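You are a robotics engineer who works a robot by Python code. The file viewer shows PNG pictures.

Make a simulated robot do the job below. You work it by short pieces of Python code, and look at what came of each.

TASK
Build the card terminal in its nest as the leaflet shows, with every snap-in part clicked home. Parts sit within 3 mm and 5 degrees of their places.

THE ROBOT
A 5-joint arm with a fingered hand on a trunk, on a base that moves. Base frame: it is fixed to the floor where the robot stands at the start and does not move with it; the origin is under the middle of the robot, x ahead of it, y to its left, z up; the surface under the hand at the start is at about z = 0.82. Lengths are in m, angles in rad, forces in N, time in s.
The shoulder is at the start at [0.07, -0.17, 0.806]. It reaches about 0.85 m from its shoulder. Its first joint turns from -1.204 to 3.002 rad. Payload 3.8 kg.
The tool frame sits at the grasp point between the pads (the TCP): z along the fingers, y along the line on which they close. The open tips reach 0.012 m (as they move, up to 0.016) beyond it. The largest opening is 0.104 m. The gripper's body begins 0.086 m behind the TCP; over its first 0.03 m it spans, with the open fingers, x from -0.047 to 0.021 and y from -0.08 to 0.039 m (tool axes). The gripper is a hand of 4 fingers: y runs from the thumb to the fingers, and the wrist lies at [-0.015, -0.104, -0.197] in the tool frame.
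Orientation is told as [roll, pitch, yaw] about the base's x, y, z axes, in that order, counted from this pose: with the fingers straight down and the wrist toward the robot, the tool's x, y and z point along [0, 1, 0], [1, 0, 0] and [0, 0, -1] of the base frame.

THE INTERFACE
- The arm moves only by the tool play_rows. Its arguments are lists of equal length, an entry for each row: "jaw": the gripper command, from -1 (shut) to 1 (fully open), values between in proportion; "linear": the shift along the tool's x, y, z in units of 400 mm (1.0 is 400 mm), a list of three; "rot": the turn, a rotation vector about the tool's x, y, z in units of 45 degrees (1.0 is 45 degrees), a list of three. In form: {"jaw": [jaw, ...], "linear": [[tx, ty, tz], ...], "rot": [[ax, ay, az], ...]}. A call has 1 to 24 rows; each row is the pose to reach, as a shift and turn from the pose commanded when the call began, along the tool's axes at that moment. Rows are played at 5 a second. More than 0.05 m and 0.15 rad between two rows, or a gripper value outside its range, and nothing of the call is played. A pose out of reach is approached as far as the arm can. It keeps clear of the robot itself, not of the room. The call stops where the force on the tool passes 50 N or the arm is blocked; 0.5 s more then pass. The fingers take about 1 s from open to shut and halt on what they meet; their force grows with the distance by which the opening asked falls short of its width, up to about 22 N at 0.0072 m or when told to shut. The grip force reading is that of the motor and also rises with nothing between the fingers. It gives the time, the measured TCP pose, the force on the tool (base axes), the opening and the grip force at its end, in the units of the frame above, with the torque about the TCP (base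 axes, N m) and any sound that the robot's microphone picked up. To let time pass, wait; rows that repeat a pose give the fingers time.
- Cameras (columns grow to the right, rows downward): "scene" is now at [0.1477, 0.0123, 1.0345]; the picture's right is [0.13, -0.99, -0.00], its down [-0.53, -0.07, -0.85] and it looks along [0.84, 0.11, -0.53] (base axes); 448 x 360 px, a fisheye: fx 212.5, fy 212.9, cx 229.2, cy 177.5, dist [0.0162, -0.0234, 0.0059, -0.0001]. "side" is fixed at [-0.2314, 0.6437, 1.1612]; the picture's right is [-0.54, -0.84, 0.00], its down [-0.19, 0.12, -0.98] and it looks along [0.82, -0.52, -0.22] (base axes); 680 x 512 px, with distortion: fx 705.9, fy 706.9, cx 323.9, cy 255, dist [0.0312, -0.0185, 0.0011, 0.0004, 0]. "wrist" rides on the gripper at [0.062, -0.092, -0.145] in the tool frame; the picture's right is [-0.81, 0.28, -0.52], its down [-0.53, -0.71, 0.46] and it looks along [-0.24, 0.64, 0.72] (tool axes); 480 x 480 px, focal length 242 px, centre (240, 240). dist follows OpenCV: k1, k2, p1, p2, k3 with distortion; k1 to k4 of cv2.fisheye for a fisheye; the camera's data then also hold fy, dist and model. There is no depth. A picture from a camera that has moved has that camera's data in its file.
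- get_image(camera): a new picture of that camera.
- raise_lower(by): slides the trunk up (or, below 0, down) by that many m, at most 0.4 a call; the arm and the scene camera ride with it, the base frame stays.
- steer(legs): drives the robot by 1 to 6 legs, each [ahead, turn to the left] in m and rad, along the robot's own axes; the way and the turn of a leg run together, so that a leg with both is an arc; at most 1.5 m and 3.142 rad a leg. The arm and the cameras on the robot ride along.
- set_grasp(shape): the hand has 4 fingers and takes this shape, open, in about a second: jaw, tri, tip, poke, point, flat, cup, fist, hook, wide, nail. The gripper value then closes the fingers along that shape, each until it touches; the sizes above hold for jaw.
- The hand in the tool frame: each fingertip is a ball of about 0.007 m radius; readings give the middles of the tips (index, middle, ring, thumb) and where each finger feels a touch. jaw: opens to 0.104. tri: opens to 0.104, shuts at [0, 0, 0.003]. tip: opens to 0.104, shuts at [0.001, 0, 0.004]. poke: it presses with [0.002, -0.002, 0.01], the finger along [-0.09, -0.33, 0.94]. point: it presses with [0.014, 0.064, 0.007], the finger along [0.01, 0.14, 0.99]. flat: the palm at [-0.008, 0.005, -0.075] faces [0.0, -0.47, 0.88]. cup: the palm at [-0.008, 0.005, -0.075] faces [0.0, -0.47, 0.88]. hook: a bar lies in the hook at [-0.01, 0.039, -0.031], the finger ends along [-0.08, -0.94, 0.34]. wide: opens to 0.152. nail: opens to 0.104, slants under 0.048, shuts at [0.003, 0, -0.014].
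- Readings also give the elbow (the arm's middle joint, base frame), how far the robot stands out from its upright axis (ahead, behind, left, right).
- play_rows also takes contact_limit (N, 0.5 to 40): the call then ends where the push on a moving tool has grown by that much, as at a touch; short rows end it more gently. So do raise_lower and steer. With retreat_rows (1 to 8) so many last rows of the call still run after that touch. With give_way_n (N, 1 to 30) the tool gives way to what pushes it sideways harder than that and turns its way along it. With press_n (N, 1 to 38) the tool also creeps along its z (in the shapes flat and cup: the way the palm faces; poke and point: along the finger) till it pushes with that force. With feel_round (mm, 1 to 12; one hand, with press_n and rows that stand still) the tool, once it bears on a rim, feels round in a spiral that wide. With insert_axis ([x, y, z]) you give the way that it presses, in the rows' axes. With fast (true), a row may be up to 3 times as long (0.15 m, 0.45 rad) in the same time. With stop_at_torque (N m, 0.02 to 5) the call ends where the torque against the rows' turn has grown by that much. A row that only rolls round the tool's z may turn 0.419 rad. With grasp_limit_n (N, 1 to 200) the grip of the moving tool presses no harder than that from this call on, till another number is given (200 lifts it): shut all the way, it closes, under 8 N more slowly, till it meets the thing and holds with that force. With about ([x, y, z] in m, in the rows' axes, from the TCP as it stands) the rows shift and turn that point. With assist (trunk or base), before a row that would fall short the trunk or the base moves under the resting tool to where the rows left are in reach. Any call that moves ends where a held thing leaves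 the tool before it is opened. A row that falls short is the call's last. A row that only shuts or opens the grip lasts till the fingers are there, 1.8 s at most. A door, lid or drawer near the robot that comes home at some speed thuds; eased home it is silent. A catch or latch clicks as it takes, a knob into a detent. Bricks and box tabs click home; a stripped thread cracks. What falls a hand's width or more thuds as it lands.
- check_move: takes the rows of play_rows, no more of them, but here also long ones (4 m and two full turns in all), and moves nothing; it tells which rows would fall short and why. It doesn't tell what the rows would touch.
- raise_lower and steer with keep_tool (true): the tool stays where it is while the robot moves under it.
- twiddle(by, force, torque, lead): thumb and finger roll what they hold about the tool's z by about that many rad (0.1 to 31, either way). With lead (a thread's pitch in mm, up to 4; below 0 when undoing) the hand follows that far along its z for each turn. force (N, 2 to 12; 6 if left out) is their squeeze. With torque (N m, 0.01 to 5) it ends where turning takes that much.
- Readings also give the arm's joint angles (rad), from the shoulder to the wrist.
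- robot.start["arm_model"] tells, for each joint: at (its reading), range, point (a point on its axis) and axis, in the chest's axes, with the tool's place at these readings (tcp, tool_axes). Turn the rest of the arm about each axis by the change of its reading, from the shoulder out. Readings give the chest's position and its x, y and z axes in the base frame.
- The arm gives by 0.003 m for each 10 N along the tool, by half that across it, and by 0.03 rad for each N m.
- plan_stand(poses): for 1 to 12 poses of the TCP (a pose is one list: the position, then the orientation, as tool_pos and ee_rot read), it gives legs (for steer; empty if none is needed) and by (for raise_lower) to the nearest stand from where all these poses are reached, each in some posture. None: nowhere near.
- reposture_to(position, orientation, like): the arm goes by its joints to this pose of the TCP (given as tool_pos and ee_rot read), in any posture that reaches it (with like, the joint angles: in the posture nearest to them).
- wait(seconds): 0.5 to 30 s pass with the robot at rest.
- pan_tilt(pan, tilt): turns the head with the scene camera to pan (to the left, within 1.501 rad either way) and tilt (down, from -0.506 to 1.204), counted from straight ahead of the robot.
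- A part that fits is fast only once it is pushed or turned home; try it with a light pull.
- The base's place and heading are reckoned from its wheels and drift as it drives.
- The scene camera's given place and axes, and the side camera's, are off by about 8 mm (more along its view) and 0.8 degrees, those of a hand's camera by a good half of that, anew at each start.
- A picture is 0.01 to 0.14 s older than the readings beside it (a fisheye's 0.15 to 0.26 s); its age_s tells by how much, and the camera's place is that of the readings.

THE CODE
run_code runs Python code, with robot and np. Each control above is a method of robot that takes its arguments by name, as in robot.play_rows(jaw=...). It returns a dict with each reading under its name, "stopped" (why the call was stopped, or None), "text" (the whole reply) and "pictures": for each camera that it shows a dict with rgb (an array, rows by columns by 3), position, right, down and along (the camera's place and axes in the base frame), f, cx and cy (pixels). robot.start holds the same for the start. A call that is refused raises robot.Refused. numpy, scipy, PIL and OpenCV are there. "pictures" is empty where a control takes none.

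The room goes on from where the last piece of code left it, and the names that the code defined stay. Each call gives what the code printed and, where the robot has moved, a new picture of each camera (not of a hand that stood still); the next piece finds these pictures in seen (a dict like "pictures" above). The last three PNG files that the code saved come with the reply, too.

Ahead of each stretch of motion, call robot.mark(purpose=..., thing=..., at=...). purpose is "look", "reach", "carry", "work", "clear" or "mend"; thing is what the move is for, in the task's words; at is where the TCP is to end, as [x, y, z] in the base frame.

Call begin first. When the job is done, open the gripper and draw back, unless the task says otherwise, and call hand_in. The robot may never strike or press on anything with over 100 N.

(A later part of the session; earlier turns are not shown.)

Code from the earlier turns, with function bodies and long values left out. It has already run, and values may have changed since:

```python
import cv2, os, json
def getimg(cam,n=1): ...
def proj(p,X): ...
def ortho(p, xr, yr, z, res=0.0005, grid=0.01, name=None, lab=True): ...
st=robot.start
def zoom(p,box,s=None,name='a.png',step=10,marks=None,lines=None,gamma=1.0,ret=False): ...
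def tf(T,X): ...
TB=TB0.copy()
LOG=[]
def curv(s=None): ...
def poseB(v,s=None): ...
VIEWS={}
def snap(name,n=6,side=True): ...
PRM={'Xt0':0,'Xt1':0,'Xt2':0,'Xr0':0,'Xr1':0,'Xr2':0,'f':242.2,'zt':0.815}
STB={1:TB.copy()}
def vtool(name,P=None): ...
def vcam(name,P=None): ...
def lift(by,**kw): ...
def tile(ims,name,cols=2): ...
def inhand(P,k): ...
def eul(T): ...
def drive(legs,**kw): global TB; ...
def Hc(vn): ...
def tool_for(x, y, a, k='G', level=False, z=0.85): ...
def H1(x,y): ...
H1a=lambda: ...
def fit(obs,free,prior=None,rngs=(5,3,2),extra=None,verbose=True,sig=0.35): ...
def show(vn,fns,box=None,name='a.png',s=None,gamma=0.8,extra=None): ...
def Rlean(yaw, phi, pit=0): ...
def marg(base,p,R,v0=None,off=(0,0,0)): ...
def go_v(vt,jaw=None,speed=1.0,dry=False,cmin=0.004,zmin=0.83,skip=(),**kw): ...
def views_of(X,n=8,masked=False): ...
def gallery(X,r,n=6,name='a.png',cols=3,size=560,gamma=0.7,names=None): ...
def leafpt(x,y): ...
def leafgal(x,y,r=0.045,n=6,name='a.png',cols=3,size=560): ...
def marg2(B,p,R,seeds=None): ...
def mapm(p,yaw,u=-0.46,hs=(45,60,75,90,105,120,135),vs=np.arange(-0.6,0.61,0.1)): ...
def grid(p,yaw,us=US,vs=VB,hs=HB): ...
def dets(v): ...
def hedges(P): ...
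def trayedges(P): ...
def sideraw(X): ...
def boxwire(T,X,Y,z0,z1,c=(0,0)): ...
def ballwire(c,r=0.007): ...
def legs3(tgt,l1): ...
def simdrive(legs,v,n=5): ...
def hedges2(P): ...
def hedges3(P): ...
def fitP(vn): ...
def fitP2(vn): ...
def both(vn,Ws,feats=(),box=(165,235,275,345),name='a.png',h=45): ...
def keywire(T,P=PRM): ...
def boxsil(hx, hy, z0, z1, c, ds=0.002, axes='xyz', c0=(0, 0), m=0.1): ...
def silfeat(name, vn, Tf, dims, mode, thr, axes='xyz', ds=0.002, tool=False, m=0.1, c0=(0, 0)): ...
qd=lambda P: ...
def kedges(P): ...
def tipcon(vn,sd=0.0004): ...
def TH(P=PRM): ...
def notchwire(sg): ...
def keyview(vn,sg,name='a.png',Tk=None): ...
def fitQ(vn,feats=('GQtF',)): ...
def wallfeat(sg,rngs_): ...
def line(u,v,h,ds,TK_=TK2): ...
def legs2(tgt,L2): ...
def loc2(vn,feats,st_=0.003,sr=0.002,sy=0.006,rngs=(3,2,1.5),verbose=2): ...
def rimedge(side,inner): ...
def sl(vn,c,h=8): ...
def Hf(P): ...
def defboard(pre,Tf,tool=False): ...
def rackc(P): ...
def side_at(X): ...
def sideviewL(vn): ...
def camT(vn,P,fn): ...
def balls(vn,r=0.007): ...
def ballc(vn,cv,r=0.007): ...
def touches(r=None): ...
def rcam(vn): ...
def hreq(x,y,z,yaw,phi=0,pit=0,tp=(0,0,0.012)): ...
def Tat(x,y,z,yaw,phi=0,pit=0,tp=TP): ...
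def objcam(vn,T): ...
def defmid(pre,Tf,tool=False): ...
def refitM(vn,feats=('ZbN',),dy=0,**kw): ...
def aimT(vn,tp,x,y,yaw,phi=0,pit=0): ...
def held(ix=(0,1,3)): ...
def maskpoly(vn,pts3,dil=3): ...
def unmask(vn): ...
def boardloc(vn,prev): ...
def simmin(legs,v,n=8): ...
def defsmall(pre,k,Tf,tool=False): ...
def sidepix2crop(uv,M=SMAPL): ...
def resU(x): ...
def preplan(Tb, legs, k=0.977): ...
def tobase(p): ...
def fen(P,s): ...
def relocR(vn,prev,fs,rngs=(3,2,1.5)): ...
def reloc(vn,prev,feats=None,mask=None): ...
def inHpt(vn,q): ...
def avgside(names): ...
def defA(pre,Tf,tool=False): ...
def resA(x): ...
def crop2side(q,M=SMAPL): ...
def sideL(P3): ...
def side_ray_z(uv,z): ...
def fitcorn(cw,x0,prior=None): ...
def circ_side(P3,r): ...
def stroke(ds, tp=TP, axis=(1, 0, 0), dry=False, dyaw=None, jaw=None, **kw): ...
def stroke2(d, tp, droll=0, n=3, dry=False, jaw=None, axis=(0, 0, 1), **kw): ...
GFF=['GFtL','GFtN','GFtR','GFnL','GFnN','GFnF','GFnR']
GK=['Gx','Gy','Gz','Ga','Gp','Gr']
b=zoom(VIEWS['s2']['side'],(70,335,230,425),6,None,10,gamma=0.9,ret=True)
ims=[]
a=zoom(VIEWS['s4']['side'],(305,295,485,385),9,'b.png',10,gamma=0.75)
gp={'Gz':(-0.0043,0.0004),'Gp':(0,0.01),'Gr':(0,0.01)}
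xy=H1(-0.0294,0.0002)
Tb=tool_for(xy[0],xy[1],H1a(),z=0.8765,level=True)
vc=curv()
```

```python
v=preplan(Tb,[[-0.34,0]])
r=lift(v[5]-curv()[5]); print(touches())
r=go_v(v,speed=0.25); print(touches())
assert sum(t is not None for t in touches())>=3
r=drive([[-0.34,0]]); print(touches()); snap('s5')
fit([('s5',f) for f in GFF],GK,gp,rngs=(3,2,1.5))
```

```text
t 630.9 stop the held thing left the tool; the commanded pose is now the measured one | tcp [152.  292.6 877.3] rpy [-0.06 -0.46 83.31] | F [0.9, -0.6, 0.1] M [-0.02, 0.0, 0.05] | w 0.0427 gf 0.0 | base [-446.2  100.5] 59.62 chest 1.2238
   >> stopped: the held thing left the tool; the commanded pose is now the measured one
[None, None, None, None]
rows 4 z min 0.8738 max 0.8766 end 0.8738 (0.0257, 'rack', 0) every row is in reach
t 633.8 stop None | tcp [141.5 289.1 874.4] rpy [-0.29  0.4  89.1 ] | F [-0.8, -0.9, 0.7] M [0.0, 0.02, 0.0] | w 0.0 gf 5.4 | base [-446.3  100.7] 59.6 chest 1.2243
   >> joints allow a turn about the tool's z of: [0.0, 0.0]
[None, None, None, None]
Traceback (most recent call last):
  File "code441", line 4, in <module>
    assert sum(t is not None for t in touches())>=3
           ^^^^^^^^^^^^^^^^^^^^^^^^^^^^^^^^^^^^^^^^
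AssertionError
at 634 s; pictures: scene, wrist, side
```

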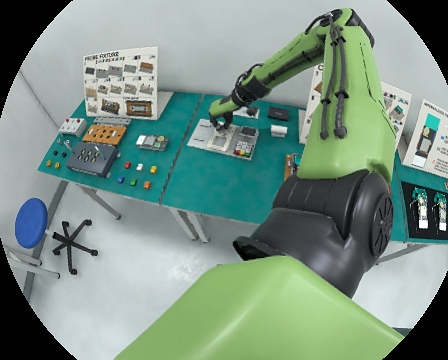

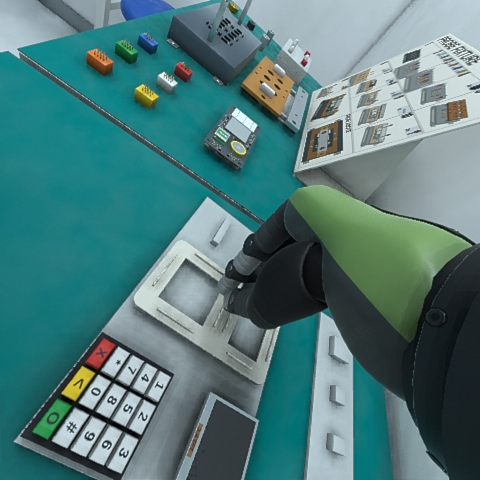

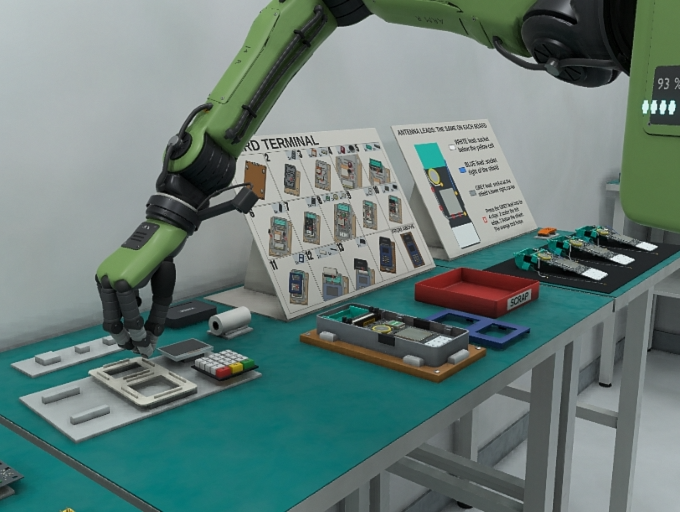

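```python
snap('s5')
relocR('s5','s0',['ZtL','ZtF'])
FK_=['Fx','Fy','Fa']
f0={k:PRM[k] for k in FK_}
FA=['FtL','FtN','FtR','FtF','FnL','FnN','FnR','FfR','FfF']
fit([('s5',f) for f in FA],FK_,rngs=(8,5,3,2,1.5))
print(f0)
from collections import Counter
print(Counter(r['shape'] for t,r in LOG))
for t,r in LOG:
    if r['shape']=='nail': print(r['time'],t,r['gripper_width'],r['fingertips'],touches(r))
show('s5',FA+['ZtL','ZtF'],(100,180,320,420),'a.png',4)
```

```text
s5:ZtL 13/30 0.03 | s5:ZtF 11/30 0.30
s5.t0=0.46(1.00)  s5.t1=-0.07(1.26)  s5.t2=0.33(1.28)  s5.r0=0.06(0.11)  s5.r1=-0.00(0.11)  s5.r2=0.23(0.25)
s5:FtL 8/22 0.18 | s5:FtN 12/12 0.28 | s5:FtR 22/22 0.16 | s5:FtF 11/12 0.65 | s5:FnL 8/10 0.24 | s5:FnN 10/10 0.12 | s5:FnR 10/10 0.10 | s5:FfR 8/8 0.11 | s5:FfF 8/10 0.43
Fx=148.65(0.10)  Fy=291.84(0.07)  Fa=-6.37(0.12)
{'Fx': np.float64(0.148612966226342), 'Fy': np.float64(0.28876079197814025), 'Fa': np.float64(-0.1142246171475471)}
Counter({'tri': 291, 'tip': 28, 'nail': 21, 'jaw': 18, 'poke': 5})
155.3 shape 0.0938 [[0.0016, 0.0541, 0.0041], [-0.0091, -0.0055, -0.0437], [-0.0251, -0.0069, -0.0561], [-0.0008, -0.0548, 0.0031]] [None, None, None, None]
158.5 rows 0.0338 [[0.002, 0.0223, -0.0144], [-0.0093, -0.0043, -0.048], [-0.0251, -0.0069, -0.0561], [0.0014, -0.0244, -0.0163]] [None, None, None, None]
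159.3 rows 0.0318 [[0.0022, 0.0244, -0.013], [-0.0087, -0.0037, -0.0472], [-0.025, -0.0072, -0.0552], [0.0007, -0.0245, -0.0152]] [None, None, None, None]
161.0 trunk 0.0319 [[0.0022, 0.0244, -0.013], [-0.0087, -0.0037, -0.0472], [-0.025, -0.0072, -0.0552], [0.0007, -0.0245, -0.0152]] [None, None, None, None]
162.7 trunk 0.0319 [[0.0014, 0.0227, -0.0143], [-0.0087, -0.0037, -0.0472], [-0.025, -0.0072, -0.0552], [0.0007, -0.0245, -0.0152]] [[0.0054, 0.0205, -0.0062], None, None, None]
163.8 grip 0.0167 [[0.0029, 0.0143, -0.0135], [-0.0087, -0.0037, -0.0472], [-0.025, -0.0072, -0.0552], [0.0015, -0.0181, -0.0145]] [[0.0036, 0.0083, -0.0133], None, None, [0.0027, -0.0121, -0.0146]]
164.7 trunk 0.0139 [[0.0029, 0.0137, -0.0132], [-0.0081, -0.0032, -0.0563], [-0.0251, -0.0064, -0.0633], [0.0033, -0.0159, -0.0148]] [[0.0032, 0.0091, -0.0119], None, None, [0.0028, -0.0108, -0.0141]]
167.4 trunk 0.0139 [[0.0029, 0.0137, -0.0132], [-0.0077, -0.0017, -0.0586], [-0.0249, -0.0044, -0.0661], [0.0033, -0.0159, -0.0148]] [[0.003, 0.0099, -0.0123], None, None, [0.0032, -0.0111, -0.0147]]
168.8 rows 0.0 [[0.003, 0.005, -0.0139], [-0.0083, -0.0034, -0.047], [-0.0245, -0.0066, -0.0551], [0.003, -0.009, -0.0151]] [None, None, None, None]
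225.1 shape 0.0932 [[0.0005, 0.0547, 0.0025], [-0.0084, -0.0037, -0.0489], [-0.0244, -0.0067, -0.0561], [0.0002, -0.0567, 0.0031]] [None, None, None, None]
229.0 rows 0.0301 [[0.0015, 0.0212, -0.014], [-0.0095, -0.0037, -0.0486], [-0.0242, -0.0067, -0.0551], [0.0031, -0.0233, -0.0146]] [None, None, None, None]
229.6 rows 0.0306 [[0.0023, 0.0216, -0.014], [-0.0084, -0.0038, -0.0469], [-0.0242, -0.0067, -0.0551], [0.0031, -0.0233, -0.0146]] [None, None, None, None]
230.8 trunk 0.0306 [[0.0023, 0.0216, -0.014], [-0.0084, -0.0038, -0.0469], [-0.0242, -0.0067, -0.0551], [0.0031, -0.0233, -0.0146]] [None, None, None, None]
232.4 trunk 0.0306 [[0.0023, 0.0216, -0.014], [-0.0084, -0.0038, -0.0469], [-0.0242, -0.0067, -0.0551], [0.0031, -0.0233, -0.0146]] [None, None, None, [0.0013, -0.0236, -0.0073]]
233.7 grip 0.0172 [[0.0033, 0.0147, -0.014], [-0.0089, -0.0038, -0.0498], [-0.0252, -0.0071, -0.058], [0.0022, -0.0177, -0.0159]] [[0.0031, 0.0092, -0.0145], None, None, [0.0015, -0.0116, -0.0151]]
235.7 trunk 0.0163 [[0.0033, 0.0147, -0.014], [-0.0091, -0.0045, -0.0502], [-0.0252, -0.0071, -0.058], [0.0025, -0.017, -0.0147]] [[0.0038, 0.0088, -0.0139], None, None, [0.0021, -0.0115, -0.0139]]
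237.7 rows 0.0163 [[0.0033, 0.0147, -0.014], [-0.0091, -0.0045, -0.0502], [-0.0252, -0.0071, -0.058], [0.0025, -0.017, -0.0147]] [[0.0034, 0.0087, -0.0137], None, None, [0.0017, -0.0108, -0.0134]]
238.4 rows 0.0163 [[0.0033, 0.0147, -0.014], [-0.0091, -0.0045, -0.0502], [-0.0252, -0.0071, -0.058], [0.0025, -0.017, -0.0147]] [[0.003, 0.009, -0.0139], None, None, [0.0019, -0.0112, -0.0138]]
239.3 trunk 0.0163 [[0.0033, 0.0147, -0.014], [-0.0091, -0.0045, -0.0502], [-0.0252, -0.0071, -0.058], [0.0025, -0.017, -0.0147]] [[0.0031, 0.0093, -0.0141], None, None, [0.0021, -0.0113, -0.0143]]
240.5 grip 0.0247 [[0.0027, 0.0198, -0.0117], [-0.009, -0.0041, -0.0484], [-0.0247, -0.0071, -0.0556], [0.0016, -0.0196, -0.015]] [None, None, None, None]
241.6 trunk 0.0247 [[0.0027, 0.0198, -0.0117], [-0.009, -0.0041, -0.0484], [-0.0247, -0.0071, -0.0556], [0.0016, -0.0196, -0.015]] [None, None, None, None]
at 634 s; pictures: a.png
```

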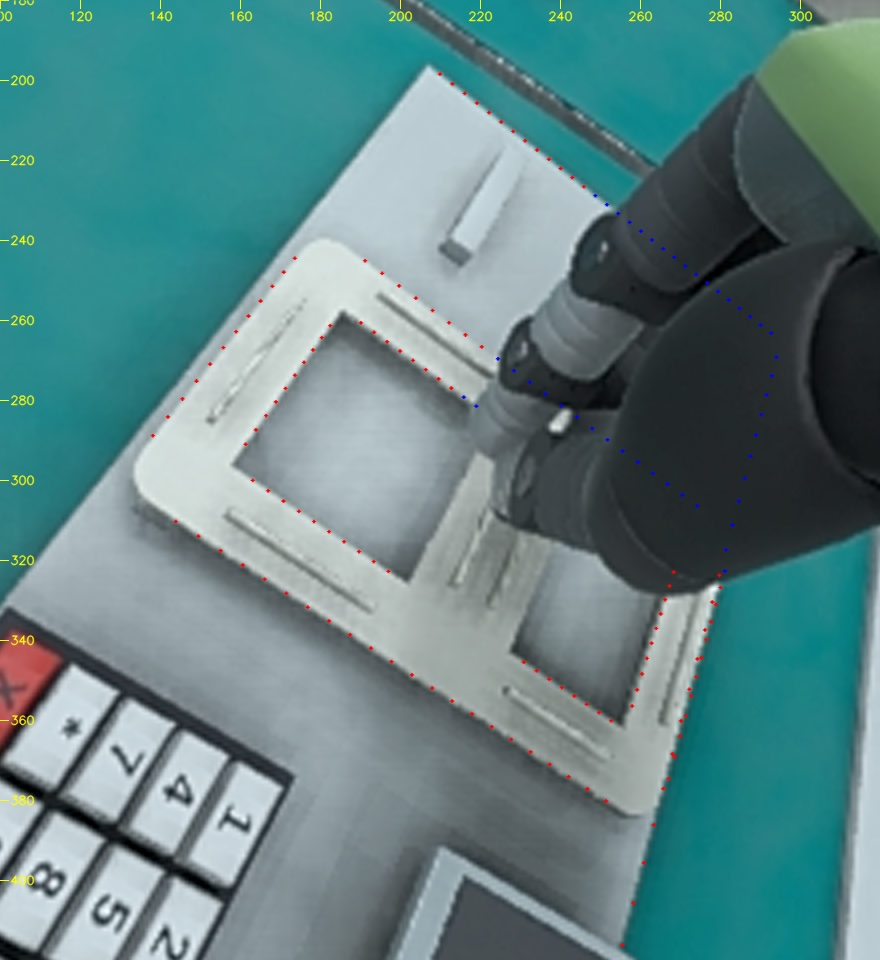

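```python
a=VIEWS['s3']['rgb'].astype(np.float32); b=VIEWS['s4']['rgb'].astype(np.float32)
def shift(a,b,c,r=9):
    A=cv2.cvtColor(a[c[1]-r:c[1]+r,c[0]-r:c[0]+r],cv2.COLOR_RGB2GRAY); B=cv2.cvtColor(b[c[1]-r:c[1]+r,c[0]-r:c[0]+r],cv2.COLOR_RGB2GRAY)
    W=np.eye(2,3,dtype=np.float32)
    try: cc,W=cv2.findTransformECC(A,B,W,cv2.MOTION_TRANSLATION,(3,50,1e-5),None,3); return W[:,2].round(2),round(cc,2)
    except Exception as e: return None
Gm=vtool('s4')@inhand(PRM,'G')
for nm,p in {'nNL':(-0.0505,0.022,0),'nNR':(-0.0505,-0.022,0),'nFL':(-0.0064,0.022,0),'nFR':(-0.0064,-0.022,0),'cNL':(-0.064,0.034,0),'cNR':(-0.064,-0.034,0),'cFR':(0.064,-0.034,0)}.items():
    uv=proj(vcam('s4'),tf(Gm,np.array(p))); uv2=proj(vcam('s4'),tf(Gm,np.array(p)+[0,0,-0.001])); print(nm,uv.round(1),'per mm down',(uv2-uv).round(2),shift(a,b,uv.round().astype(int)))
ims=[zoom(VIEWS[v_]['rgb'],(185,215,305,390),5,None,10,gamma=0.7,ret=True) for v_ in ['s3','s4']]
tile(ims,'a.png',2)
nv=[k for k in VIEWS if 'st' in VIEWS[k] and VIEWS[k]['st']['shape']=='nail']; print([(k,VIEWS[k]['st']['time'],VIEWS[k]['st']['gripper_width']) for k in nv])
```

```text
nNL [186.8 236.9] per mm down [-0.48  0.6 ] (array([0.5 , 0.27], dtype=float32), 0.76)
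nNR [159.  284.8] per mm down [-0.43  0.48] (array([ 0.47, -0.72], dtype=float32), 0.96)
nFL [233.5 266. ] per mm down [-0.62  0.46] (array([-0.22, -0.1 ], dtype=float32), 0.97)
nFR [215.4 315.6] per mm down [-0.65  0.32] (array([-0.4 , -0.49], dtype=float32), 0.85)
cNL [178.3 216.9] per mm down [-0.43  0.66] (array([ 0.93, -0.31], dtype=float32), 0.99)
cNR [129.4 290.6] per mm down [-0.32  0.49] (array([0.33, 0.21], dtype=float32), 0.9)
cFR [289.4 373.8] per mm down [-0.91  0.07] (array([-0.92,  0.19], dtype=float32), 0.79)
[('d2', 158.5, 0.0338), ('d3', 161.0, 0.0319), ('d4', 163.8, 0.0167), ('d5', 164.7, 0.0139), ('d6', 168.8, 0.0), ('d7', 168.8, 0.0), ('g1', 229.0, 0.0301), ('g2', 230.8, 0.0306), ('g3', 235.7, 0.0163), ('g4', 237.7, 0.0163), ('g5', 239.3, 0.0163), ('g6', 240.5, 0.0247)]
at 634 s; pictures: a.png
```

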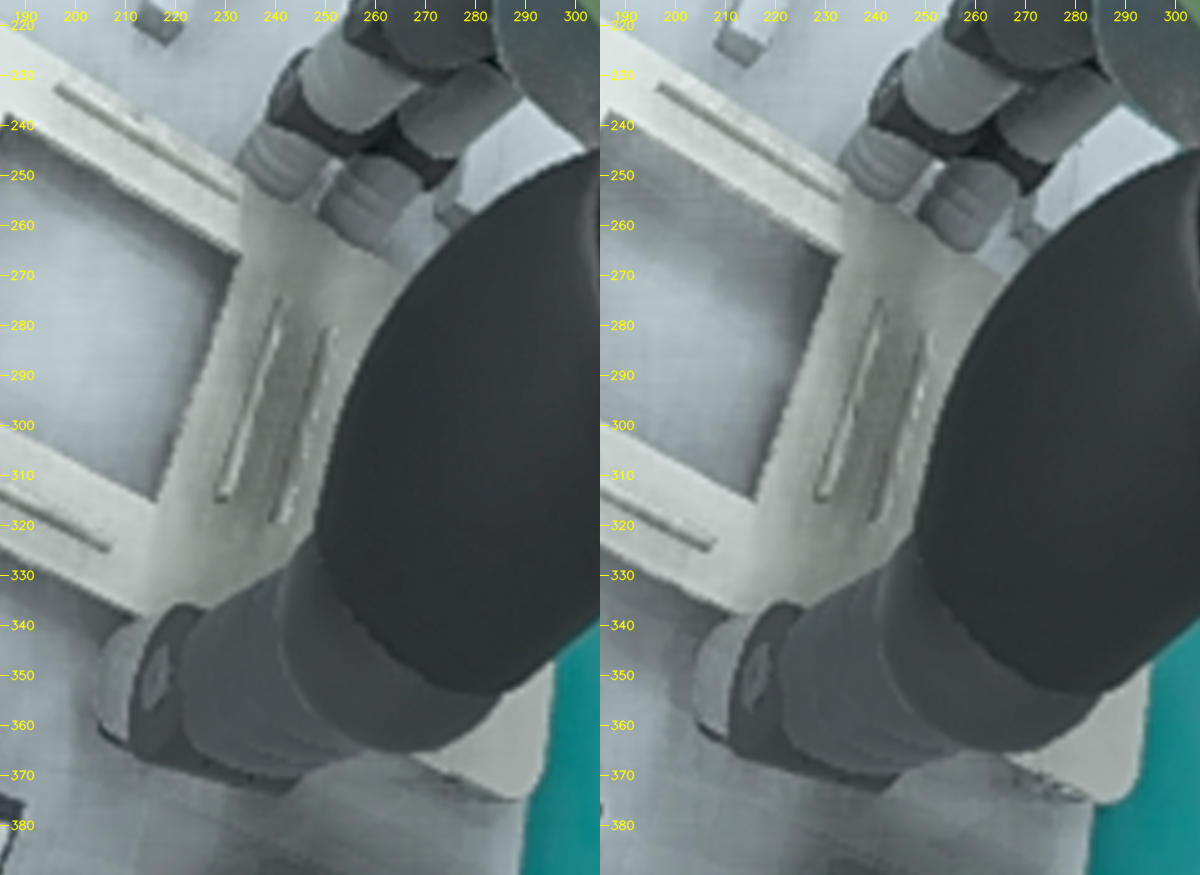

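```python
print(st['stands out'])
print([l for l in st['text'].split('\n') if l.startswith('stands')])
bs=[]
for n in sorted(STB):
    pass
import time
t0=time.time()
def region(psi,z=0.845):
    xs=np.arange(0.15,0.95,0.05); ys=np.arange(0.25,-0.85,-0.05)
    print('rel psi',psi); print('      '+' '.join('%4d'%round(y*100) for y in ys))
    for x in xs[::-1]:
        row=[]
        for y in ys:
            m,v=marg((0,0,0),(x,y,z),Rlean(psi,0))
            row.append('%4d'%round(v[5]*100) if m>0.08 else '   .')
        print('%5.2f '%x+' '.join(row))
for psi in [-60,-30,0,30,60,90,120]: region(psi)
print(time.time()-t0)
```

```text
.    .    .    .  142  139  135  130  122    .
rel psi 30
        25   20   15   10    5    0   -5  -10  -15  -20  -25  -30  -35  -40  -45  -50  -55  -60  -65  -70  -75  -80
 0.90    .    .    .    .    .    .    .    .    .    .    .    .    .    .    .    .    .    .    .    .    .    .
 0.85    .    .    .    .    .    .    .    .    .    .    .    .    .    .    .    .    .    .    .    .    .    .
 0.80    .    .    .    .    .    .    .    .    .    .    .    .    .    .    .    .    .    .    .    .    .    .
 0.75    .    .    .    .    .    .    .    .    .    .    .    .    .    .    .    .    .    .    .    .    .    .
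 0.70    .    .    .    .    .    .    .    .    .    .    .    .    .    .    .    .    .    .    .    .    .    .
 0.65    .    .    .    .    .    .    .    .    .    .    .    .    .    .    .    .    .    .    .    .    .    .
 0.60    .    .    .    .    .    .    .    .    .    .    .    .    .    .    .    .    .    .    .    .    .    .
 0.55    .    .    .    .    .    .    .    .    .    .    .  101  105  106  105  102    .    .    .    .    .    .
 0.50    .    .    .    .    .    .    .    .    .    .  105  110  113  114  114  112  108    .    .    .    .    .
 0.45    .    .    .    .    .    .    .    .    .    .  112  116  119  120  120  119  116  111    .    .    .    .
 0.40    .    .    .    .    .    .    .    .    .    .  116  121  123  125  125  124  122  118    .    .    .    .
 0.35    .    .    .    .    .    .    .    .    .    .  120  124  127  128  129  128  126  123  117    .    .    .
 0.30    .    .    .    .    .    .    .    .    .    .  123  128  130  132  132  131  130  127  122    .    .    .
 0.25    .    .    .    .    .    .    .    .    .    .  126  131  133  135  135  134  132  129  125    .    .    .
 0.20    .    .    .    .    .    .    .    .    .    .  130  134  136  137  137  136  135  132  127  119    .    .
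 0.15    .    .    .    .    .    .    .    .    .    .    .    .    .  139  139  138  136  133  129  121    .    .
rel psi 60
        25   20   15   10    5    0   -5  -10  -15  -20  -25  -30  -35  -40  -45  -50  -55  -60  -65  -70  -75  -80
 0.90    .    .    .    .    .    .    .    .    .    .    .    .    .    .    .    .    .    .    .    .    .    .
 0.85    .    .    .    .    .    .    .    .    .    .    .    .    .    .    .    .    .    .    .    .    .    .
 0.80    .    .    .    .    .    .    .    .    .    .    .    .    .    .    .    .    .    .    .    .    .    .
 0.75    .    .    .    .    .    .    .    .    .    .    .    .    .    .    .    .    .    .    .    .    .    .
 0.70    .    .    .    .    .    .    .    .    .    .    .    .    .    .    .    .    .    .    .    .    .    .
 0.65    .    .    .    .    .    .    .    .    .    .    .    .    .    .    .    .    .    .    .    .    .    .
 0.60    .    .    .    .    .    .    .    .    .    .    .    .    .    .    .    .    .    .    .    .    .    .
 0.55    .    .    .    .    .    .    .    .    .    .    .    .    .    .    .    .    .    .    .    .    .    .
 0.50    .    .    .    .    .    .    .    .    .    .    .    .  105  107  105    .    .    .    .    .    .    .
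 0.45    .    .    .    .    .    .    .    .    .    .  107  113  115  116  115  113  106    .    .    .    .    .
 0.40    .    .    .    .    .    .    .    .    .  108  116  119  121  122  122  120  116    .    .    .    .    .
 0.35    .    .    .    .    .    .    .    .    .  115  121  124  126  127  126  125  121  116    .    .    .    .
 0.30    .    .    .    .    .    .    .    .    .    .  124  127  129  130  130  128  125  121    .    .    .    .
 0.25    .    .    .    .    .    .    .    .    .    .  127  130    .    .    .    .    .    .  117    .    .    .
 0.20    .    .    .    .    .    .    .    .    .    .    .    .    .    .    .    .    .    .    .    .    .    .
 0.15    .    .    .    .    .    .    .    .    .    .    .    .    .    .    .    .    .    .    .    .    .    .
rel psi 90
        25   20   15   10    5    0   -5  -10  -15  -20  -25  -30  -35  -40  -45  -50  -55  -60  -65  -70  -75  -80
 0.90    .    .    .    .    .    .    .    .    .    .    .    .    .    .    .    .    .    .    .    .    .    .
 0.85    .    .    .    .    .    .    .    .    .    .    .    .    .    .    .    .    .    .    .    .    .    .
 0.80    .    .    .    .    .    .    .    .    .    .    .    .    .    .    .    .    .    .    .    .    .    .
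 0.75    .    .    .    .    .    .    .    .    .    .    .    .    .    .    .    .    .    .    .    .    .    .
 0.70    .    .    .    .    .    .    .    .    .    .    .    .    .    .    .    .    .    .    .    .    .    .
 0.65    .    .    .    .    .    .    .    .    .    .    .    .    .    .    .    .    .    .    .    .    .    .
 0.60    .    .    .    .    .    .    .    .    .    .    .    .    .    .    .    .    .    .    .    .    .    .
 0.55    .    .    .    .    .    .    .    .    .    .    .    .    .    .    .    .    .    .    .    .    .    .
 0.50    .    .    .    .    .    .    .    .    .    .    .    .    .    .    .    .    .    .    .    .    .    .
 0.45    .    .    .    .    .    .    .    .    .    .    .    .  111  112  111  106    .    .    .    .    .    .
 0.40    .    .    .    .    .    .    .    .    .    .  111  117  119  120  119  116  111    .    .    .    .    .
 0.35    .    .    .    .    .    .    .    .    .  112  119  123  125  125    .    .    .    .    .    .    .    .
 0.30    .    .    .    .    .    .    .    .    .  118  124  127    .    .    .    .    .    .    .    .    .    .
 0.25    .    .    .    .    .    .    .    .    .  122    .    .    .    .    .    .    .    .    .    .    .    .
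 0.20    .    .    .    .    .    .    .    .    .    .    .    .    .    .    .    .    .    .    .    .    .    .
 0.15    .    .    .    .    .    .    .    .    .    .    .    .    .    .    .    .    .    .    .    .    .    .
rel psi 120
        25   20   15   10    5    0   -5  -10  -15  -20  -25  -30  -35  -40  -45  -50  -55  -60  -65  -70  -75  -80
 0.90    .    .    .    .    .    .    .    .    .    .    .    .    .    .    .    .    .    .    .    .    .    .
 0.85    .    .    .    .    .    .    .    .    .    .    .    .    .    .    .    .    .    .    .    .    .    .
 0.80    .    .    .    .    .    .    .    .    .    .    .    .    .    .    .    .    .    .    .    .    .    .
 0.75    .    .    .    .    .    .    .    .    .    .    .    .    .    .    .    .    .    .    .    .    .    .
 0.70    .    .    .    .    .    .    .    .    .    .    .    .    .    .    .    .    .    .    .    .    .    .
 0.65    .    .    .    .    .    .    .    .    .    .    .    .    .    .    .    .    .    .    .    .    .    .
 0.60    .    .    .    .    .    .    .    .    .    .    .    .    .    .    .    .    .    .    .    .    .    .
 0.55    .    .    .    .    .    .    .    .    .    .    .    .    .    .    .    .    .    .    .    .    .    .
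 0.50    .    .    .    .    .    .    .    .    .    .    .    .    .    .    .    .    .    .    .    .    .    .
 0.45    .    .    .    .    .    .    .    .    .    .    .    .    .  115    .    .    .    .    .    .    .    .
 0.40    .    .    .    .    .    .    .    .    .    .    .  117    .    .    .    .    .    .    .    .    .    .
 0.35    .    .    .    .    .    .    .    .    .    .    .    .    .    .    .    .    .    .    .    .    .    .
 0.30    .    .    .    .    .    .    .    .    .    .  124    .    .    .    .    .    .    .    .    .    .    .
 0.25    .    .    .    .    .    .    .    .    .  121    .    .    .    .    .    .    .    .    .    .    .    .
 0.20    .    .    .    .    .    .    .    .    .    .    .    .    .    .    .    .    .    .    .    .    .    .
 0.15    .    .    .    .    .    .    .    .    .    .    .    .    .    .    .    .    .    .    .    .    .    .
42.568021297454834
at 634 s; pictures: none, as the robot has not moved
```

```python
print(st['stands out'])
def region(psi,z=0.845):
    xs=np.arange(0.0,0.70,0.05); ys=np.arange(-0.1,-0.85,-0.05)
    print('rel psi',psi); print('      '+' '.join('%3d'%round(y*100) for y in ys))
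    for x in xs[::-1]:
        row=[]
        for y in ys:
            m,v=marg((0,0,0),(x,y,z),Rlean(psi,0))
            row.append('%3d'%round(v[5]*100) if m>0.08 else '  .')
        if any(r.strip()!='.' for r in row): print('%5.2f '%x+' '.join(row))
for psi in [-90,-75,-60,-45,-30,-15,0]: region(psi)
```

```text
[0.512, 0.272, 0.309, 0.555]
rel psi -90
      -10 -15 -20 -25 -30 -35 -40 -45 -50 -55 -60 -65 -70 -75 -80
 0.20   .   .   .   .   .   .   . 137 142   .   .   .   .   .   .
 0.15   .   .   .   .   .   . 130 136 141   .   .   .   .   .   .
 0.10   .   .   .   .   .   .   .   .   . 143   .   .   .   .   .
rel psi -75
      -10 -15 -20 -25 -30 -35 -40 -45 -50 -55 -60 -65 -70 -75 -80
 0.20   .   .   .   .   .   . 129 134 139   .   .   .   .   .   .
 0.10   .   .   .   .   .   .   .   .   .   .   .   . 137   .   .
 0.05   .   .   .   .   .   .   .   .   .   .   .   . 141 136   .
 0.00   .   .   .   .   .   .   .   .   .   .   .   .   . 138 131
rel psi -60
      -10 -15 -20 -25 -30 -35 -40 -45 -50 -55 -60 -65 -70 -75 -80
 0.25   .   .   .   .   .   .   .   . 140   .   .   .   .   .   .
 0.20   .   .   .   .   .   .   .   .   .   .   . 136 133   .   .
 0.15   .   .   .   .   .   .   .   .   .   .   . 141 137 133 128
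 0.10   .   .   .   .   .   .   .   .   .   .   .   . 141 135 129
 0.05   .   .   .   .   .   .   .   .   .   .   .   .   . 137 130
 0.00   .   .   .   .   .   .   .   .   .   .   .   .   . 138 130
rel psi -45
      -10 -15 -20 -25 -30 -35 -40 -45 -50 -55 -60 -65 -70 -75 -80
 0.30   .   .   .   .   .   .   .   .   . 132 132 131 129 125 119
 0.25   .   .   .   .   .   .   .   .   .   . 136 134 131 128 122
 0.20   .   .   .   .   .   .   .   .   .   . 142 138 135 130 124
 0.15   .   .   .   .   .   .   .   .   .   .   . 143 138 133 126
 0.10   .   .   .   .   .   .   .   .   .   .   .   . 141 135 127
 0.05   .   .   .   .   .   .   .   .   .   .   .   . 142 136 127
 0.00   .   .   .   .   .   .   .   .   .   .   .   . 142 135   .
rel psi -30
      -10 -15 -20 -25 -30 -35 -40 -45 -50 -55 -60 -65 -70 -75 -80
 0.45   .   .   .   .   .   .   .   .   . 126 124 122 117   .   .
 0.40   .   .   .   .   .   .   . 127 128 127 127 125 121 115   .
 0.35   .   .   .   .   .   .   . 128 129 130 129 128 125 120   .
 0.30   .   .   .   .   .   .   .   . 133 134 133 131 128 123   .
 0.25   .   .   .   .   .   .   .   . 141 139 137 134 131 126 118
 0.20   .   .   .   .   .   .   .   .   .   . 141 138 134 129 121
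 0.15   .   .   .   .   .   .   .   .   .   .   . 141 137 131 122
 0.10   .   .   .   .   .   .   .   .   .   .   .   . 138 132   .
 0.05   .   .   .   .   .   .   .   .   .   .   .   . 139 132   .
 0.00   .   .   .   .   .   .   .   .   .   .   .   . 139   .   .
rel psi -15
      -10 -15 -20 -25 -30 -35 -40 -45 -50 -55 -60 -65 -70 -75 -80
 0.65   .   .   .   .   .   .   .   . 110   .   .   .   .   .   .
 0.60   .   .   .   .   .   .   . 118 115 112 106   .   .   .   .
 0.55   .   .   .   .   .   . 121 120 119 116 113   .   .   .   .
 0.50   .   .   .   .   .   . 122 122 121 120 118 113   .   .   .
 0.45   .   .   .   .   . 123 123 124 124 123 122 119 113   .   .
 0.40   .   .   .   . 122 123 125 126 127 127 125 123 118   .   .
 0.35   .   .   .   .   . 124 127 129 130 130 129 127 123 115   .
 0.30   .   .   .   .   .   .   . 134 134 134 133 130 126 120   .
 0.25   .   .   .   .   .   . 140 140 139 138 136 133 129 123   .
 0.20   .   .   .   .   .   .   .   .   . 142 139 136 132 126   .
 0.15   .   .   .   .   .   .   .   .   .   . 142 139 134 127   .
 0.10   .   .   .   .   .   .   .   .   .   .   . 140 135 128   .
 0.05   .   .   .   .   .   .   .   .   .   .   . 141 135   .   .
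 0.00   .   .   .   .   .   .   .   .   .   .   . 141   .   .   .
rel psi 0
      -10 -15 -20 -25 -30 -35 -40 -45 -50 -55 -60 -65 -70 -75 -80
 0.60   .   .   .   .   .   . 111 110 108 103   .   .   .   .   .
 0.55   .   .   .   .   . 115 115 115 114 111 106   .   .   .   .
 0.50   .   .   .   . 117 118 119 119 119 117 114 107   .   .   .
 0.45   .   .   .   . 118 120 122 123 123 122 119 115   .   .   .
 0.40   .   .   .   . 120 123 125 126 127 126 124 120 114   .   .
 0.35   .   .   .   . 121 126 128 130 130 130 128 125 119   .   .
 0.30   .   .   .   .   . 130 133 134 134 133 131 128 123   .   .
 0.25   .   .   .   .   . 135 137 138 138 137 134 131 126 118   .
 0.20   .   .   . 137 139 141 142 142 141 139 137 134 129 120   .
 0.15   .   .   .   .   .   .   .   .   . 142 139 135 130 122   .
 0.10   .   .   .   .   .   .   .   .   .   . 141 137 131   .   .
 0.05   .   .   .   .   .   .   .   .   .   . 141 137 131   .   .
 0.00   .   .   .   .   .   .   .   .   .   . 141 136   .   .   .
at 634 s; pictures: none, as the robot has not moved
```

```python
ps=getimg('scene',3)
def tob(p):
    q=dict(p); q['position']=tf(TB,np.array(p['position']))
    for k in ['right','down','along']: q[k]=TB[:3,:3]@np.array(p[k])
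    return q
o=ortho(tob(ps),(-1.1,0.45),(-0.3,1.5),0.02,res=0.0015,grid=0.1,name='a.png')
```

```text
at 634 s; pictures: a.png
```

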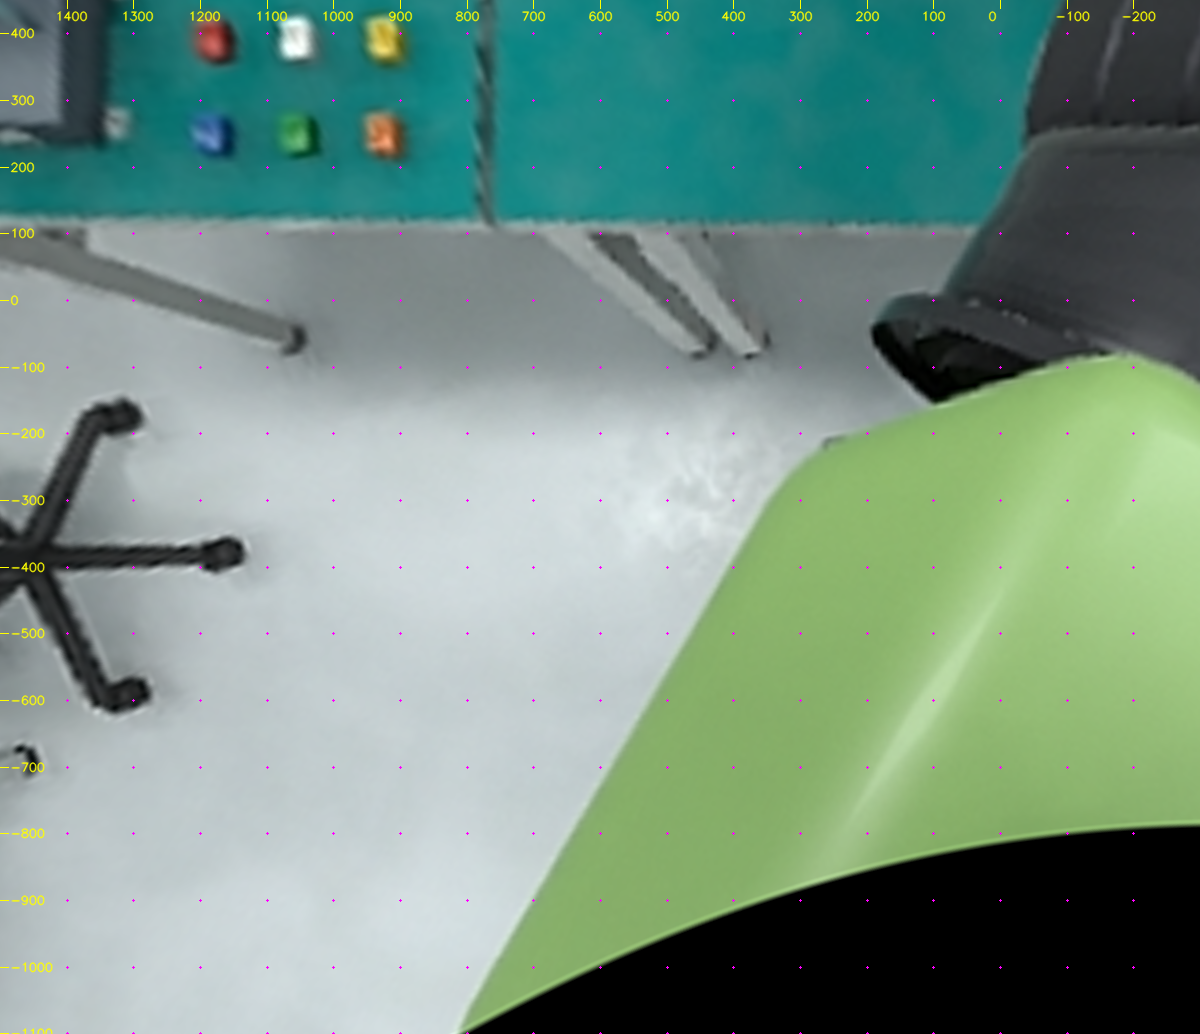

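```python
print(tf(TB,np.array(seen['side']['position'])).round(3))
PK={'mid':((0.1555,0.291,0.82),-6.4),'key':((0.10,0.21,0.84),-6),'disp':((0.183,0.205,0.835),-6)}
PL={'hm':((-0.0226,0,0.842),-0.4),'hk':((-0.057,0,0.864),-0.4),'hd':((0.006,0,0.864),-0.4)}
def legd(u,v): return min(np.hypot(u+0.08,v-a) for a in (0.37,0.45))
res=[]
for H in [-5,0,5,10,15,20]:
    for u in [-0.44,-0.48]:
        for v_ in [0.45,0.5,0.55,0.6,0.65,0.7]:
            if legd(u,v_)<0.39: continue
            m=[marg((u,v_,H),p,Rlean(y,0)) for p,y in PK.values()]
            m1=min(a[0] for a in m)
            if m1<0.1: continue
            out=[]
            for d in [0,0.1,0.15,0.2]:
                e=(u-d*np.cos(np.radians(H)),v_-d*np.sin(np.radians(H)),H); mm=[marg(e,p,Rlean(y,0)) for p,y in PL.values()]
                out.append('%.2f/%s'%(min(a[0] for a in mm),'%.2f'%mm[0][1][5] if mm[0][0]>0 else '-'))
            print(H,u,v_,'pick %.2f'%m1,[round(a[1][5],2) for a in m].__repr__().replace('np.float64',''),'place',out)
```

```text
[-0.498  0.762  1.161]
5 -0.44 0.65 pick 0.13 [(1.16), (1.2), (1.14)] place ['0.30/1.21', '-0.21/1.10', '-1.00/-', '-1.00/-']
5 -0.44 0.7 pick 0.24 [(1.15), (1.2), (1.11)] place ['-0.06/1.14', '-1.00/-', '-1.00/-', '-1.00/-']
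5 -0.48 0.7 pick 0.16 [(1.13), (1.16), (1.06)] place ['-1.00/-', '-1.00/-', '-1.00/-', '-1.00/-']
10 -0.44 0.65 pick 0.20 [(1.19), (1.23), (1.17)] place ['0.30/1.24', '0.09/1.15', '-1.00/-', '-1.00/-']
10 -0.44 0.7 pick 0.26 [(1.18), (1.22), (1.15)] place ['-0.06/1.16', '-1.00/-', '-1.00/-', '-1.00/-']
10 -0.48 0.65 pick 0.14 [(1.17), (1.21), (1.13)] place ['0.23/1.20', '-1.00/-', '-1.00/-', '-1.00/-']
10 -0.48 0.7 pick 0.20 [(1.16), (1.19), (1.1)] place ['-1.00/-', '-1.00/-', '-1.00/-', '-1.00/-']
15 -0.44 0.65 pick 0.19 [(1.21), (1.26), (1.2)] place ['0.30/1.26', '0.17/1.19', '-0.09/1.14', '-1.00/-']
15 -0.44 0.7 pick 0.25 [(1.21), (1.25), (1.18)] place ['-0.15/1.18', '-1.00/-', '-1.00/-', '-1.00/-']
15 -0.48 0.65 pick 0.12 [(1.19), (1.23), (1.16)] place ['0.22/1.22', '-0.28/1.14', '-1.00/-', '-1.00/-']
15 -0.48 0.7 pick 0.19 [(1.18), (1.22), (1.13)] place ['-1.00/-', '-1.00/-', '-1.00/-', '-1.00/-']
20 -0.44 0.65 pick 0.20 [(1.23), (1.28), (1.22)] place ['0.30/1.27', '0.22/1.22', '0.12/1.19', '-0.24/1.14']
20 -0.44 0.7 pick 0.26 [(1.23), (1.28), (1.2)] place ['-0.52/-', '-1.00/-', '-1.00/-', '-1.00/-']
20 -0.48 0.65 pick 0.12 [(1.21), (1.26), (1.19)] place ['0.21/1.24', '-0.01/1.17', '-1.41/1.13', '-1.28/-']
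20 -0.48 0.7 pick 0.19 [(1.21), (1.25), (1.16)] place ['-1.38/-', '-1.00/-', '-6.55/-', '-1.00/-']
at 634 s; pictures: none, as the robot has not moved
```

```python
ALL={**PK,**PL,'cov':((-0.055,-0.13,0.83),-1),'roll':((0.212,0.095,0.84),0),'lid':((0.305,0.099,0.835),0)}
print('          ',' '.join('%10s'%k for k in ALL))
for H in [10,15,20,25]:
    for u,v_ in [(-0.45,0.6),(-0.44,0.63),(-0.42,0.65),(-0.44,0.66),(-0.40,0.68)]:
        o=[marg((u,v_,H),p,Rlean(y,0)) for p,y in ALL.values()]
        print(H,u,v_,'%.3f'%legd(u,v_),' '.join('%5.2f h%.2f'%(m,vv[5]) if m>0 else '     -     ' for m,vv in o))
for k,(p,y) in ALL.items():
    m,vv=marg((-0.43,0.65,15),p,Rlean(y,0)); print(k,round(m,2),None if vv is None else vv.round(2))
print(robot.start['arm_model'])
```

```text
mid        key       disp         hm         hk         hd        cov       roll        lid
10 -0.45 0.6 0.399  0.09 h1.20  0.31 h1.23  0.20 h1.18  0.40 h1.27  0.41 h1.32  0.38 h1.27      -       0.22 h1.07      -     
10 -0.44 0.63 0.402  0.16 h1.19  0.35 h1.23  0.25 h1.18  0.37 h1.26  0.39 h1.31  0.35 h1.25      -       0.06 h1.05      -     
10 -0.42 0.65 0.394  0.23 h1.20  0.39 h1.24  0.29 h1.18  0.36 h1.26  0.38 h1.30  0.33 h1.25      -       0.09 h1.06      -     
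10 -0.44 0.66 0.417  0.21 h1.19  0.37 h1.23  0.27 h1.17  0.31 h1.23  0.35 h1.28  0.27 h1.22      -           -           -     
10 -0.4 0.68 0.394  0.29 h1.20  0.42 h1.25  0.33 h1.19  0.31 h1.24  0.34 h1.28  0.27 h1.23      -           -           -     
15 -0.45 0.6 0.399  0.07 h1.21  0.31 h1.25  0.19 h1.20  0.40 h1.30  0.42 h1.34  0.38 h1.29      -       0.24 h1.11      -     
15 -0.44 0.63 0.402  0.15 h1.21  0.36 h1.26  0.23 h1.20  0.38 h1.28  0.40 h1.33  0.35 h1.28      -       0.14 h1.09      -     
15 -0.42 0.65 0.394  0.22 h1.22  0.40 h1.27  0.28 h1.21  0.36 h1.27  0.39 h1.32  0.33 h1.27      -       0.14 h1.10      -     
15 -0.44 0.66 0.417  0.20 h1.21  0.37 h1.26  0.25 h1.19  0.31 h1.25  0.35 h1.30  0.27 h1.24      -           -           -     
15 -0.4 0.68 0.394  0.29 h1.23  0.41 h1.28  0.32 h1.22  0.30 h1.25  0.33 h1.30  0.26 h1.25      -       0.03 h1.09      -     
20 -0.45 0.6 0.399  0.09 h1.23  0.34 h1.27  0.19 h1.22  0.42 h1.32  0.34 h1.37  0.39 h1.32      -       0.24 h1.14      -     
20 -0.44 0.63 0.402  0.17 h1.23  0.39 h1.28  0.24 h1.22  0.38 h1.30  0.41 h1.34  0.35 h1.29      -       0.15 h1.12      -     
20 -0.42 0.65 0.394  0.24 h1.24  0.39 h1.30  0.29 h1.23  0.36 h1.29  0.33 h1.33  0.33 h1.29      -       0.15 h1.13      -     
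20 -0.44 0.66 0.417  0.22 h1.23  0.41 h1.28  0.26 h1.22  0.31 h1.26  0.30 h1.31  0.26 h1.25      -           -           -     
20 -0.4 0.68 0.394  0.32 h1.25  0.41 h1.31  0.34 h1.24  0.19 h1.26  0.17 h1.30  0.20 h1.26      -       0.05 h1.12      -     
25 -0.45 0.6 0.399  0.12 h1.25  0.35 h1.30  0.21 h1.24  0.43 h1.33  0.27 h1.38  0.40 h1.33      -       0.24 h1.17      -     
25 -0.44 0.63 0.402  0.20 h1.25  0.38 h1.31  0.26 h1.25  0.31 h1.31  0.27 h1.35  0.32 h1.31      -       0.15 h1.15      -     
25 -0.42 0.65 0.394  0.28 h1.26  0.39 h1.33  0.32 h1.26  0.20 h1.30  0.16 h1.34  0.21 h1.30      -       0.15 h1.16      -     
25 -0.44 0.66 0.417  0.25 h1.25  0.41 h1.31  0.28 h1.24  0.16 h1.26  0.13 h1.31  0.15 h1.26      -           -           -     
25 -0.4 0.68 0.394  0.36 h1.28  0.42 h1.34  0.37 h1.27  0.01 h1.25      -       0.02 h1.25      -       0.03 h1.14      -     
mid 0.2 [-1.09  2.09  1.64 -0.32  2.41  1.21]
key 0.39 [-1.    1.75  1.55 -0.2   2.05  1.26]
disp 0.26 [-1.06  2.    1.33 -0.    2.31  1.2 ]
hm 0.35 [-0.91  1.39  0.79  0.61  1.61  1.27]
hk 0.38 [-0.9   1.31  0.79  0.62  1.52  1.31]
hd 0.32 [-0.93  1.46  0.78  0.63  1.68  1.26]
cov -1 None
roll 0.05 [-1.01  1.99  0.73  0.67  2.21  1.08]
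lid -1 None
{'at': [2.21604, -0.16895, 0.0, 0.36792, 0.0, -1.93801, 0.16895], 'range': [[-1.15192, 2.96706], [-0.40143, 2.56563], [0.0, 0.0], [0.03491, 2.51327], [0.0, 0.0], [-2.00713, 2.00713], [-3.00197, 3.00197]], 'point': [[0.07, -0.1004, 0.0001], [0.07, -0.1695, 0.0001], [0.1502, -0.1524, 0.0605], [0.3196, -0.1124, 0.225], [0.3916, -0.0964, 0.2855], [0.4916, -0.0661, 0.4475], [0.5247, -0.0661, 0.4036]], 'axis': [[0.0, -1.0, 0.0001], [0.6014, -0.0001, -0.799], [0.0, 0.0, 0.0], [0.1343, -0.9858, 0.1012], [0.0, 0.0, 0.0], [0.1343, -0.9858, 0.1012], [0.6019, 0.0, -0.7986]], 'slides': [False, False, False, False, False, False, False], 'tcp': [0.5961, -0.0511, 0.2503], 'tool_axes': [[-0.0001, 1.0, 0.0], [1.0, 0.0001, 0.0001], [0.0001, 0.0, -1.0]]}
at 634 s; pictures: none, as the robot has not moved
```

```python
a=ortho(vcam('s5'),(-0.2,0.45),(0.35,1.25),0.82,res=0.001,grid=0.1); b=ortho(tob(ps),(-0.2,0.45),(0.35,1.25),0.82,res=0.001,grid=0.1)
tile([a,b],'a.png',1)
```

```text
at 634 s; pictures: a.png
```

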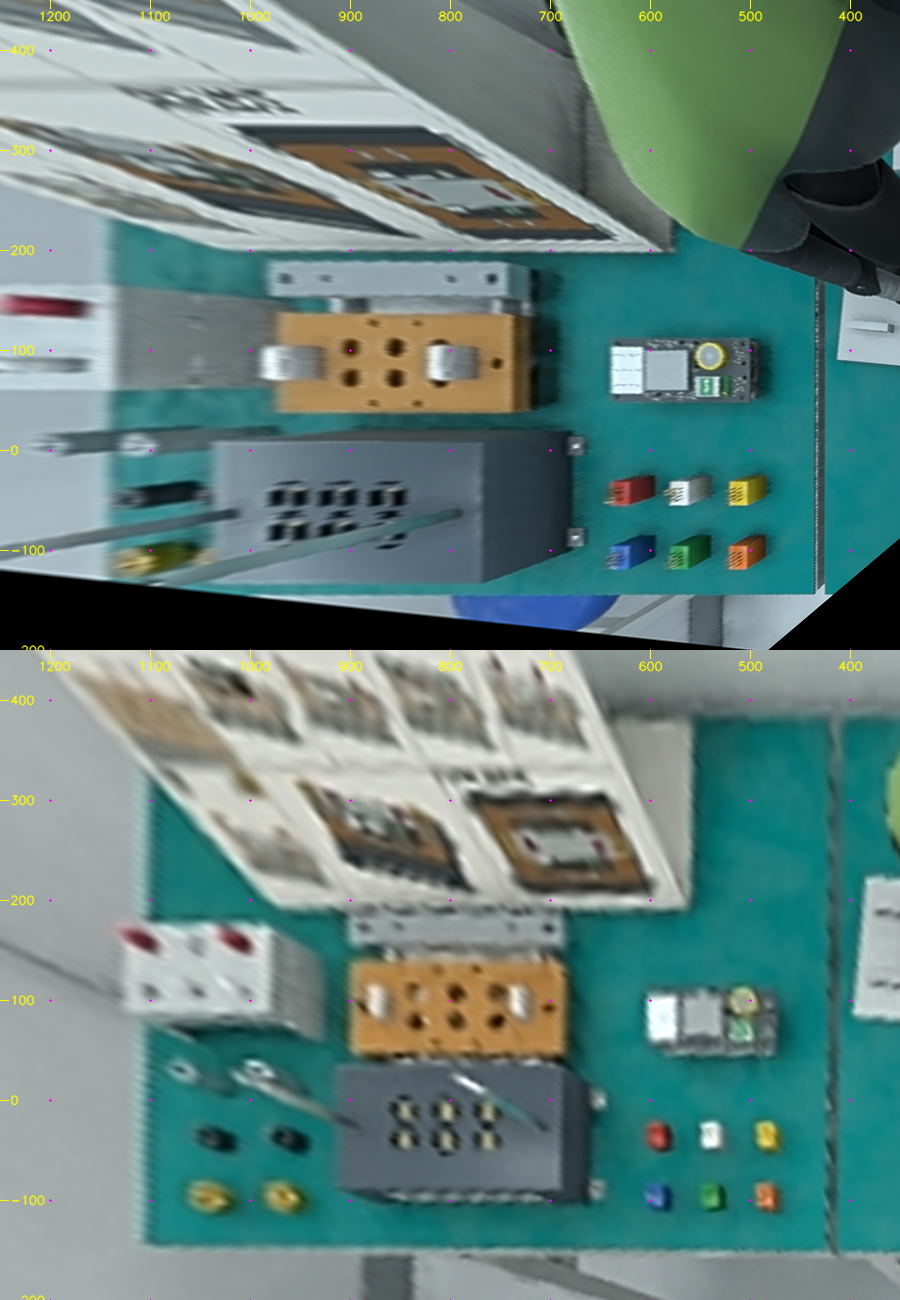

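```python
a=zoom(VIEWS['r18'],(280,35,380,115),7,None,10,ret=True); b=zoom(ps,(70,110,150,175),8.5,None,10,ret=True)
tile([a,b],'a.png',2)
for h in [0.04,0.10,0.14,0.18]:
    print(h,[proj(c,np.array([-0.06,y,0.82+h])).round(1) for c in (vcam('r18'),tob(ps)) for y in (0.70,0.86)])
```

```text
0.04 [array([311.6,  80.8]), array([320.4,  70.4]), array([ 97.3, 160.1]), array([ 70.3, 155.3])]
0.1 [array([328.5,  59.3]), array([335.4,  51.5]), array([ 89.4, 150.4]), array([ 62.5, 146.3])]
0.14 [array([341.1,  43.3]), array([346.4,  37.5]), array([ 83.9, 143.3]), array([ 57. , 139.9])]
0.18 [array([355.1,  25.6]), array([358.3,  22.4]), array([ 78.1, 135.6]), array([ 51.5, 133.2])]
at 634 s; pictures: a.png
```

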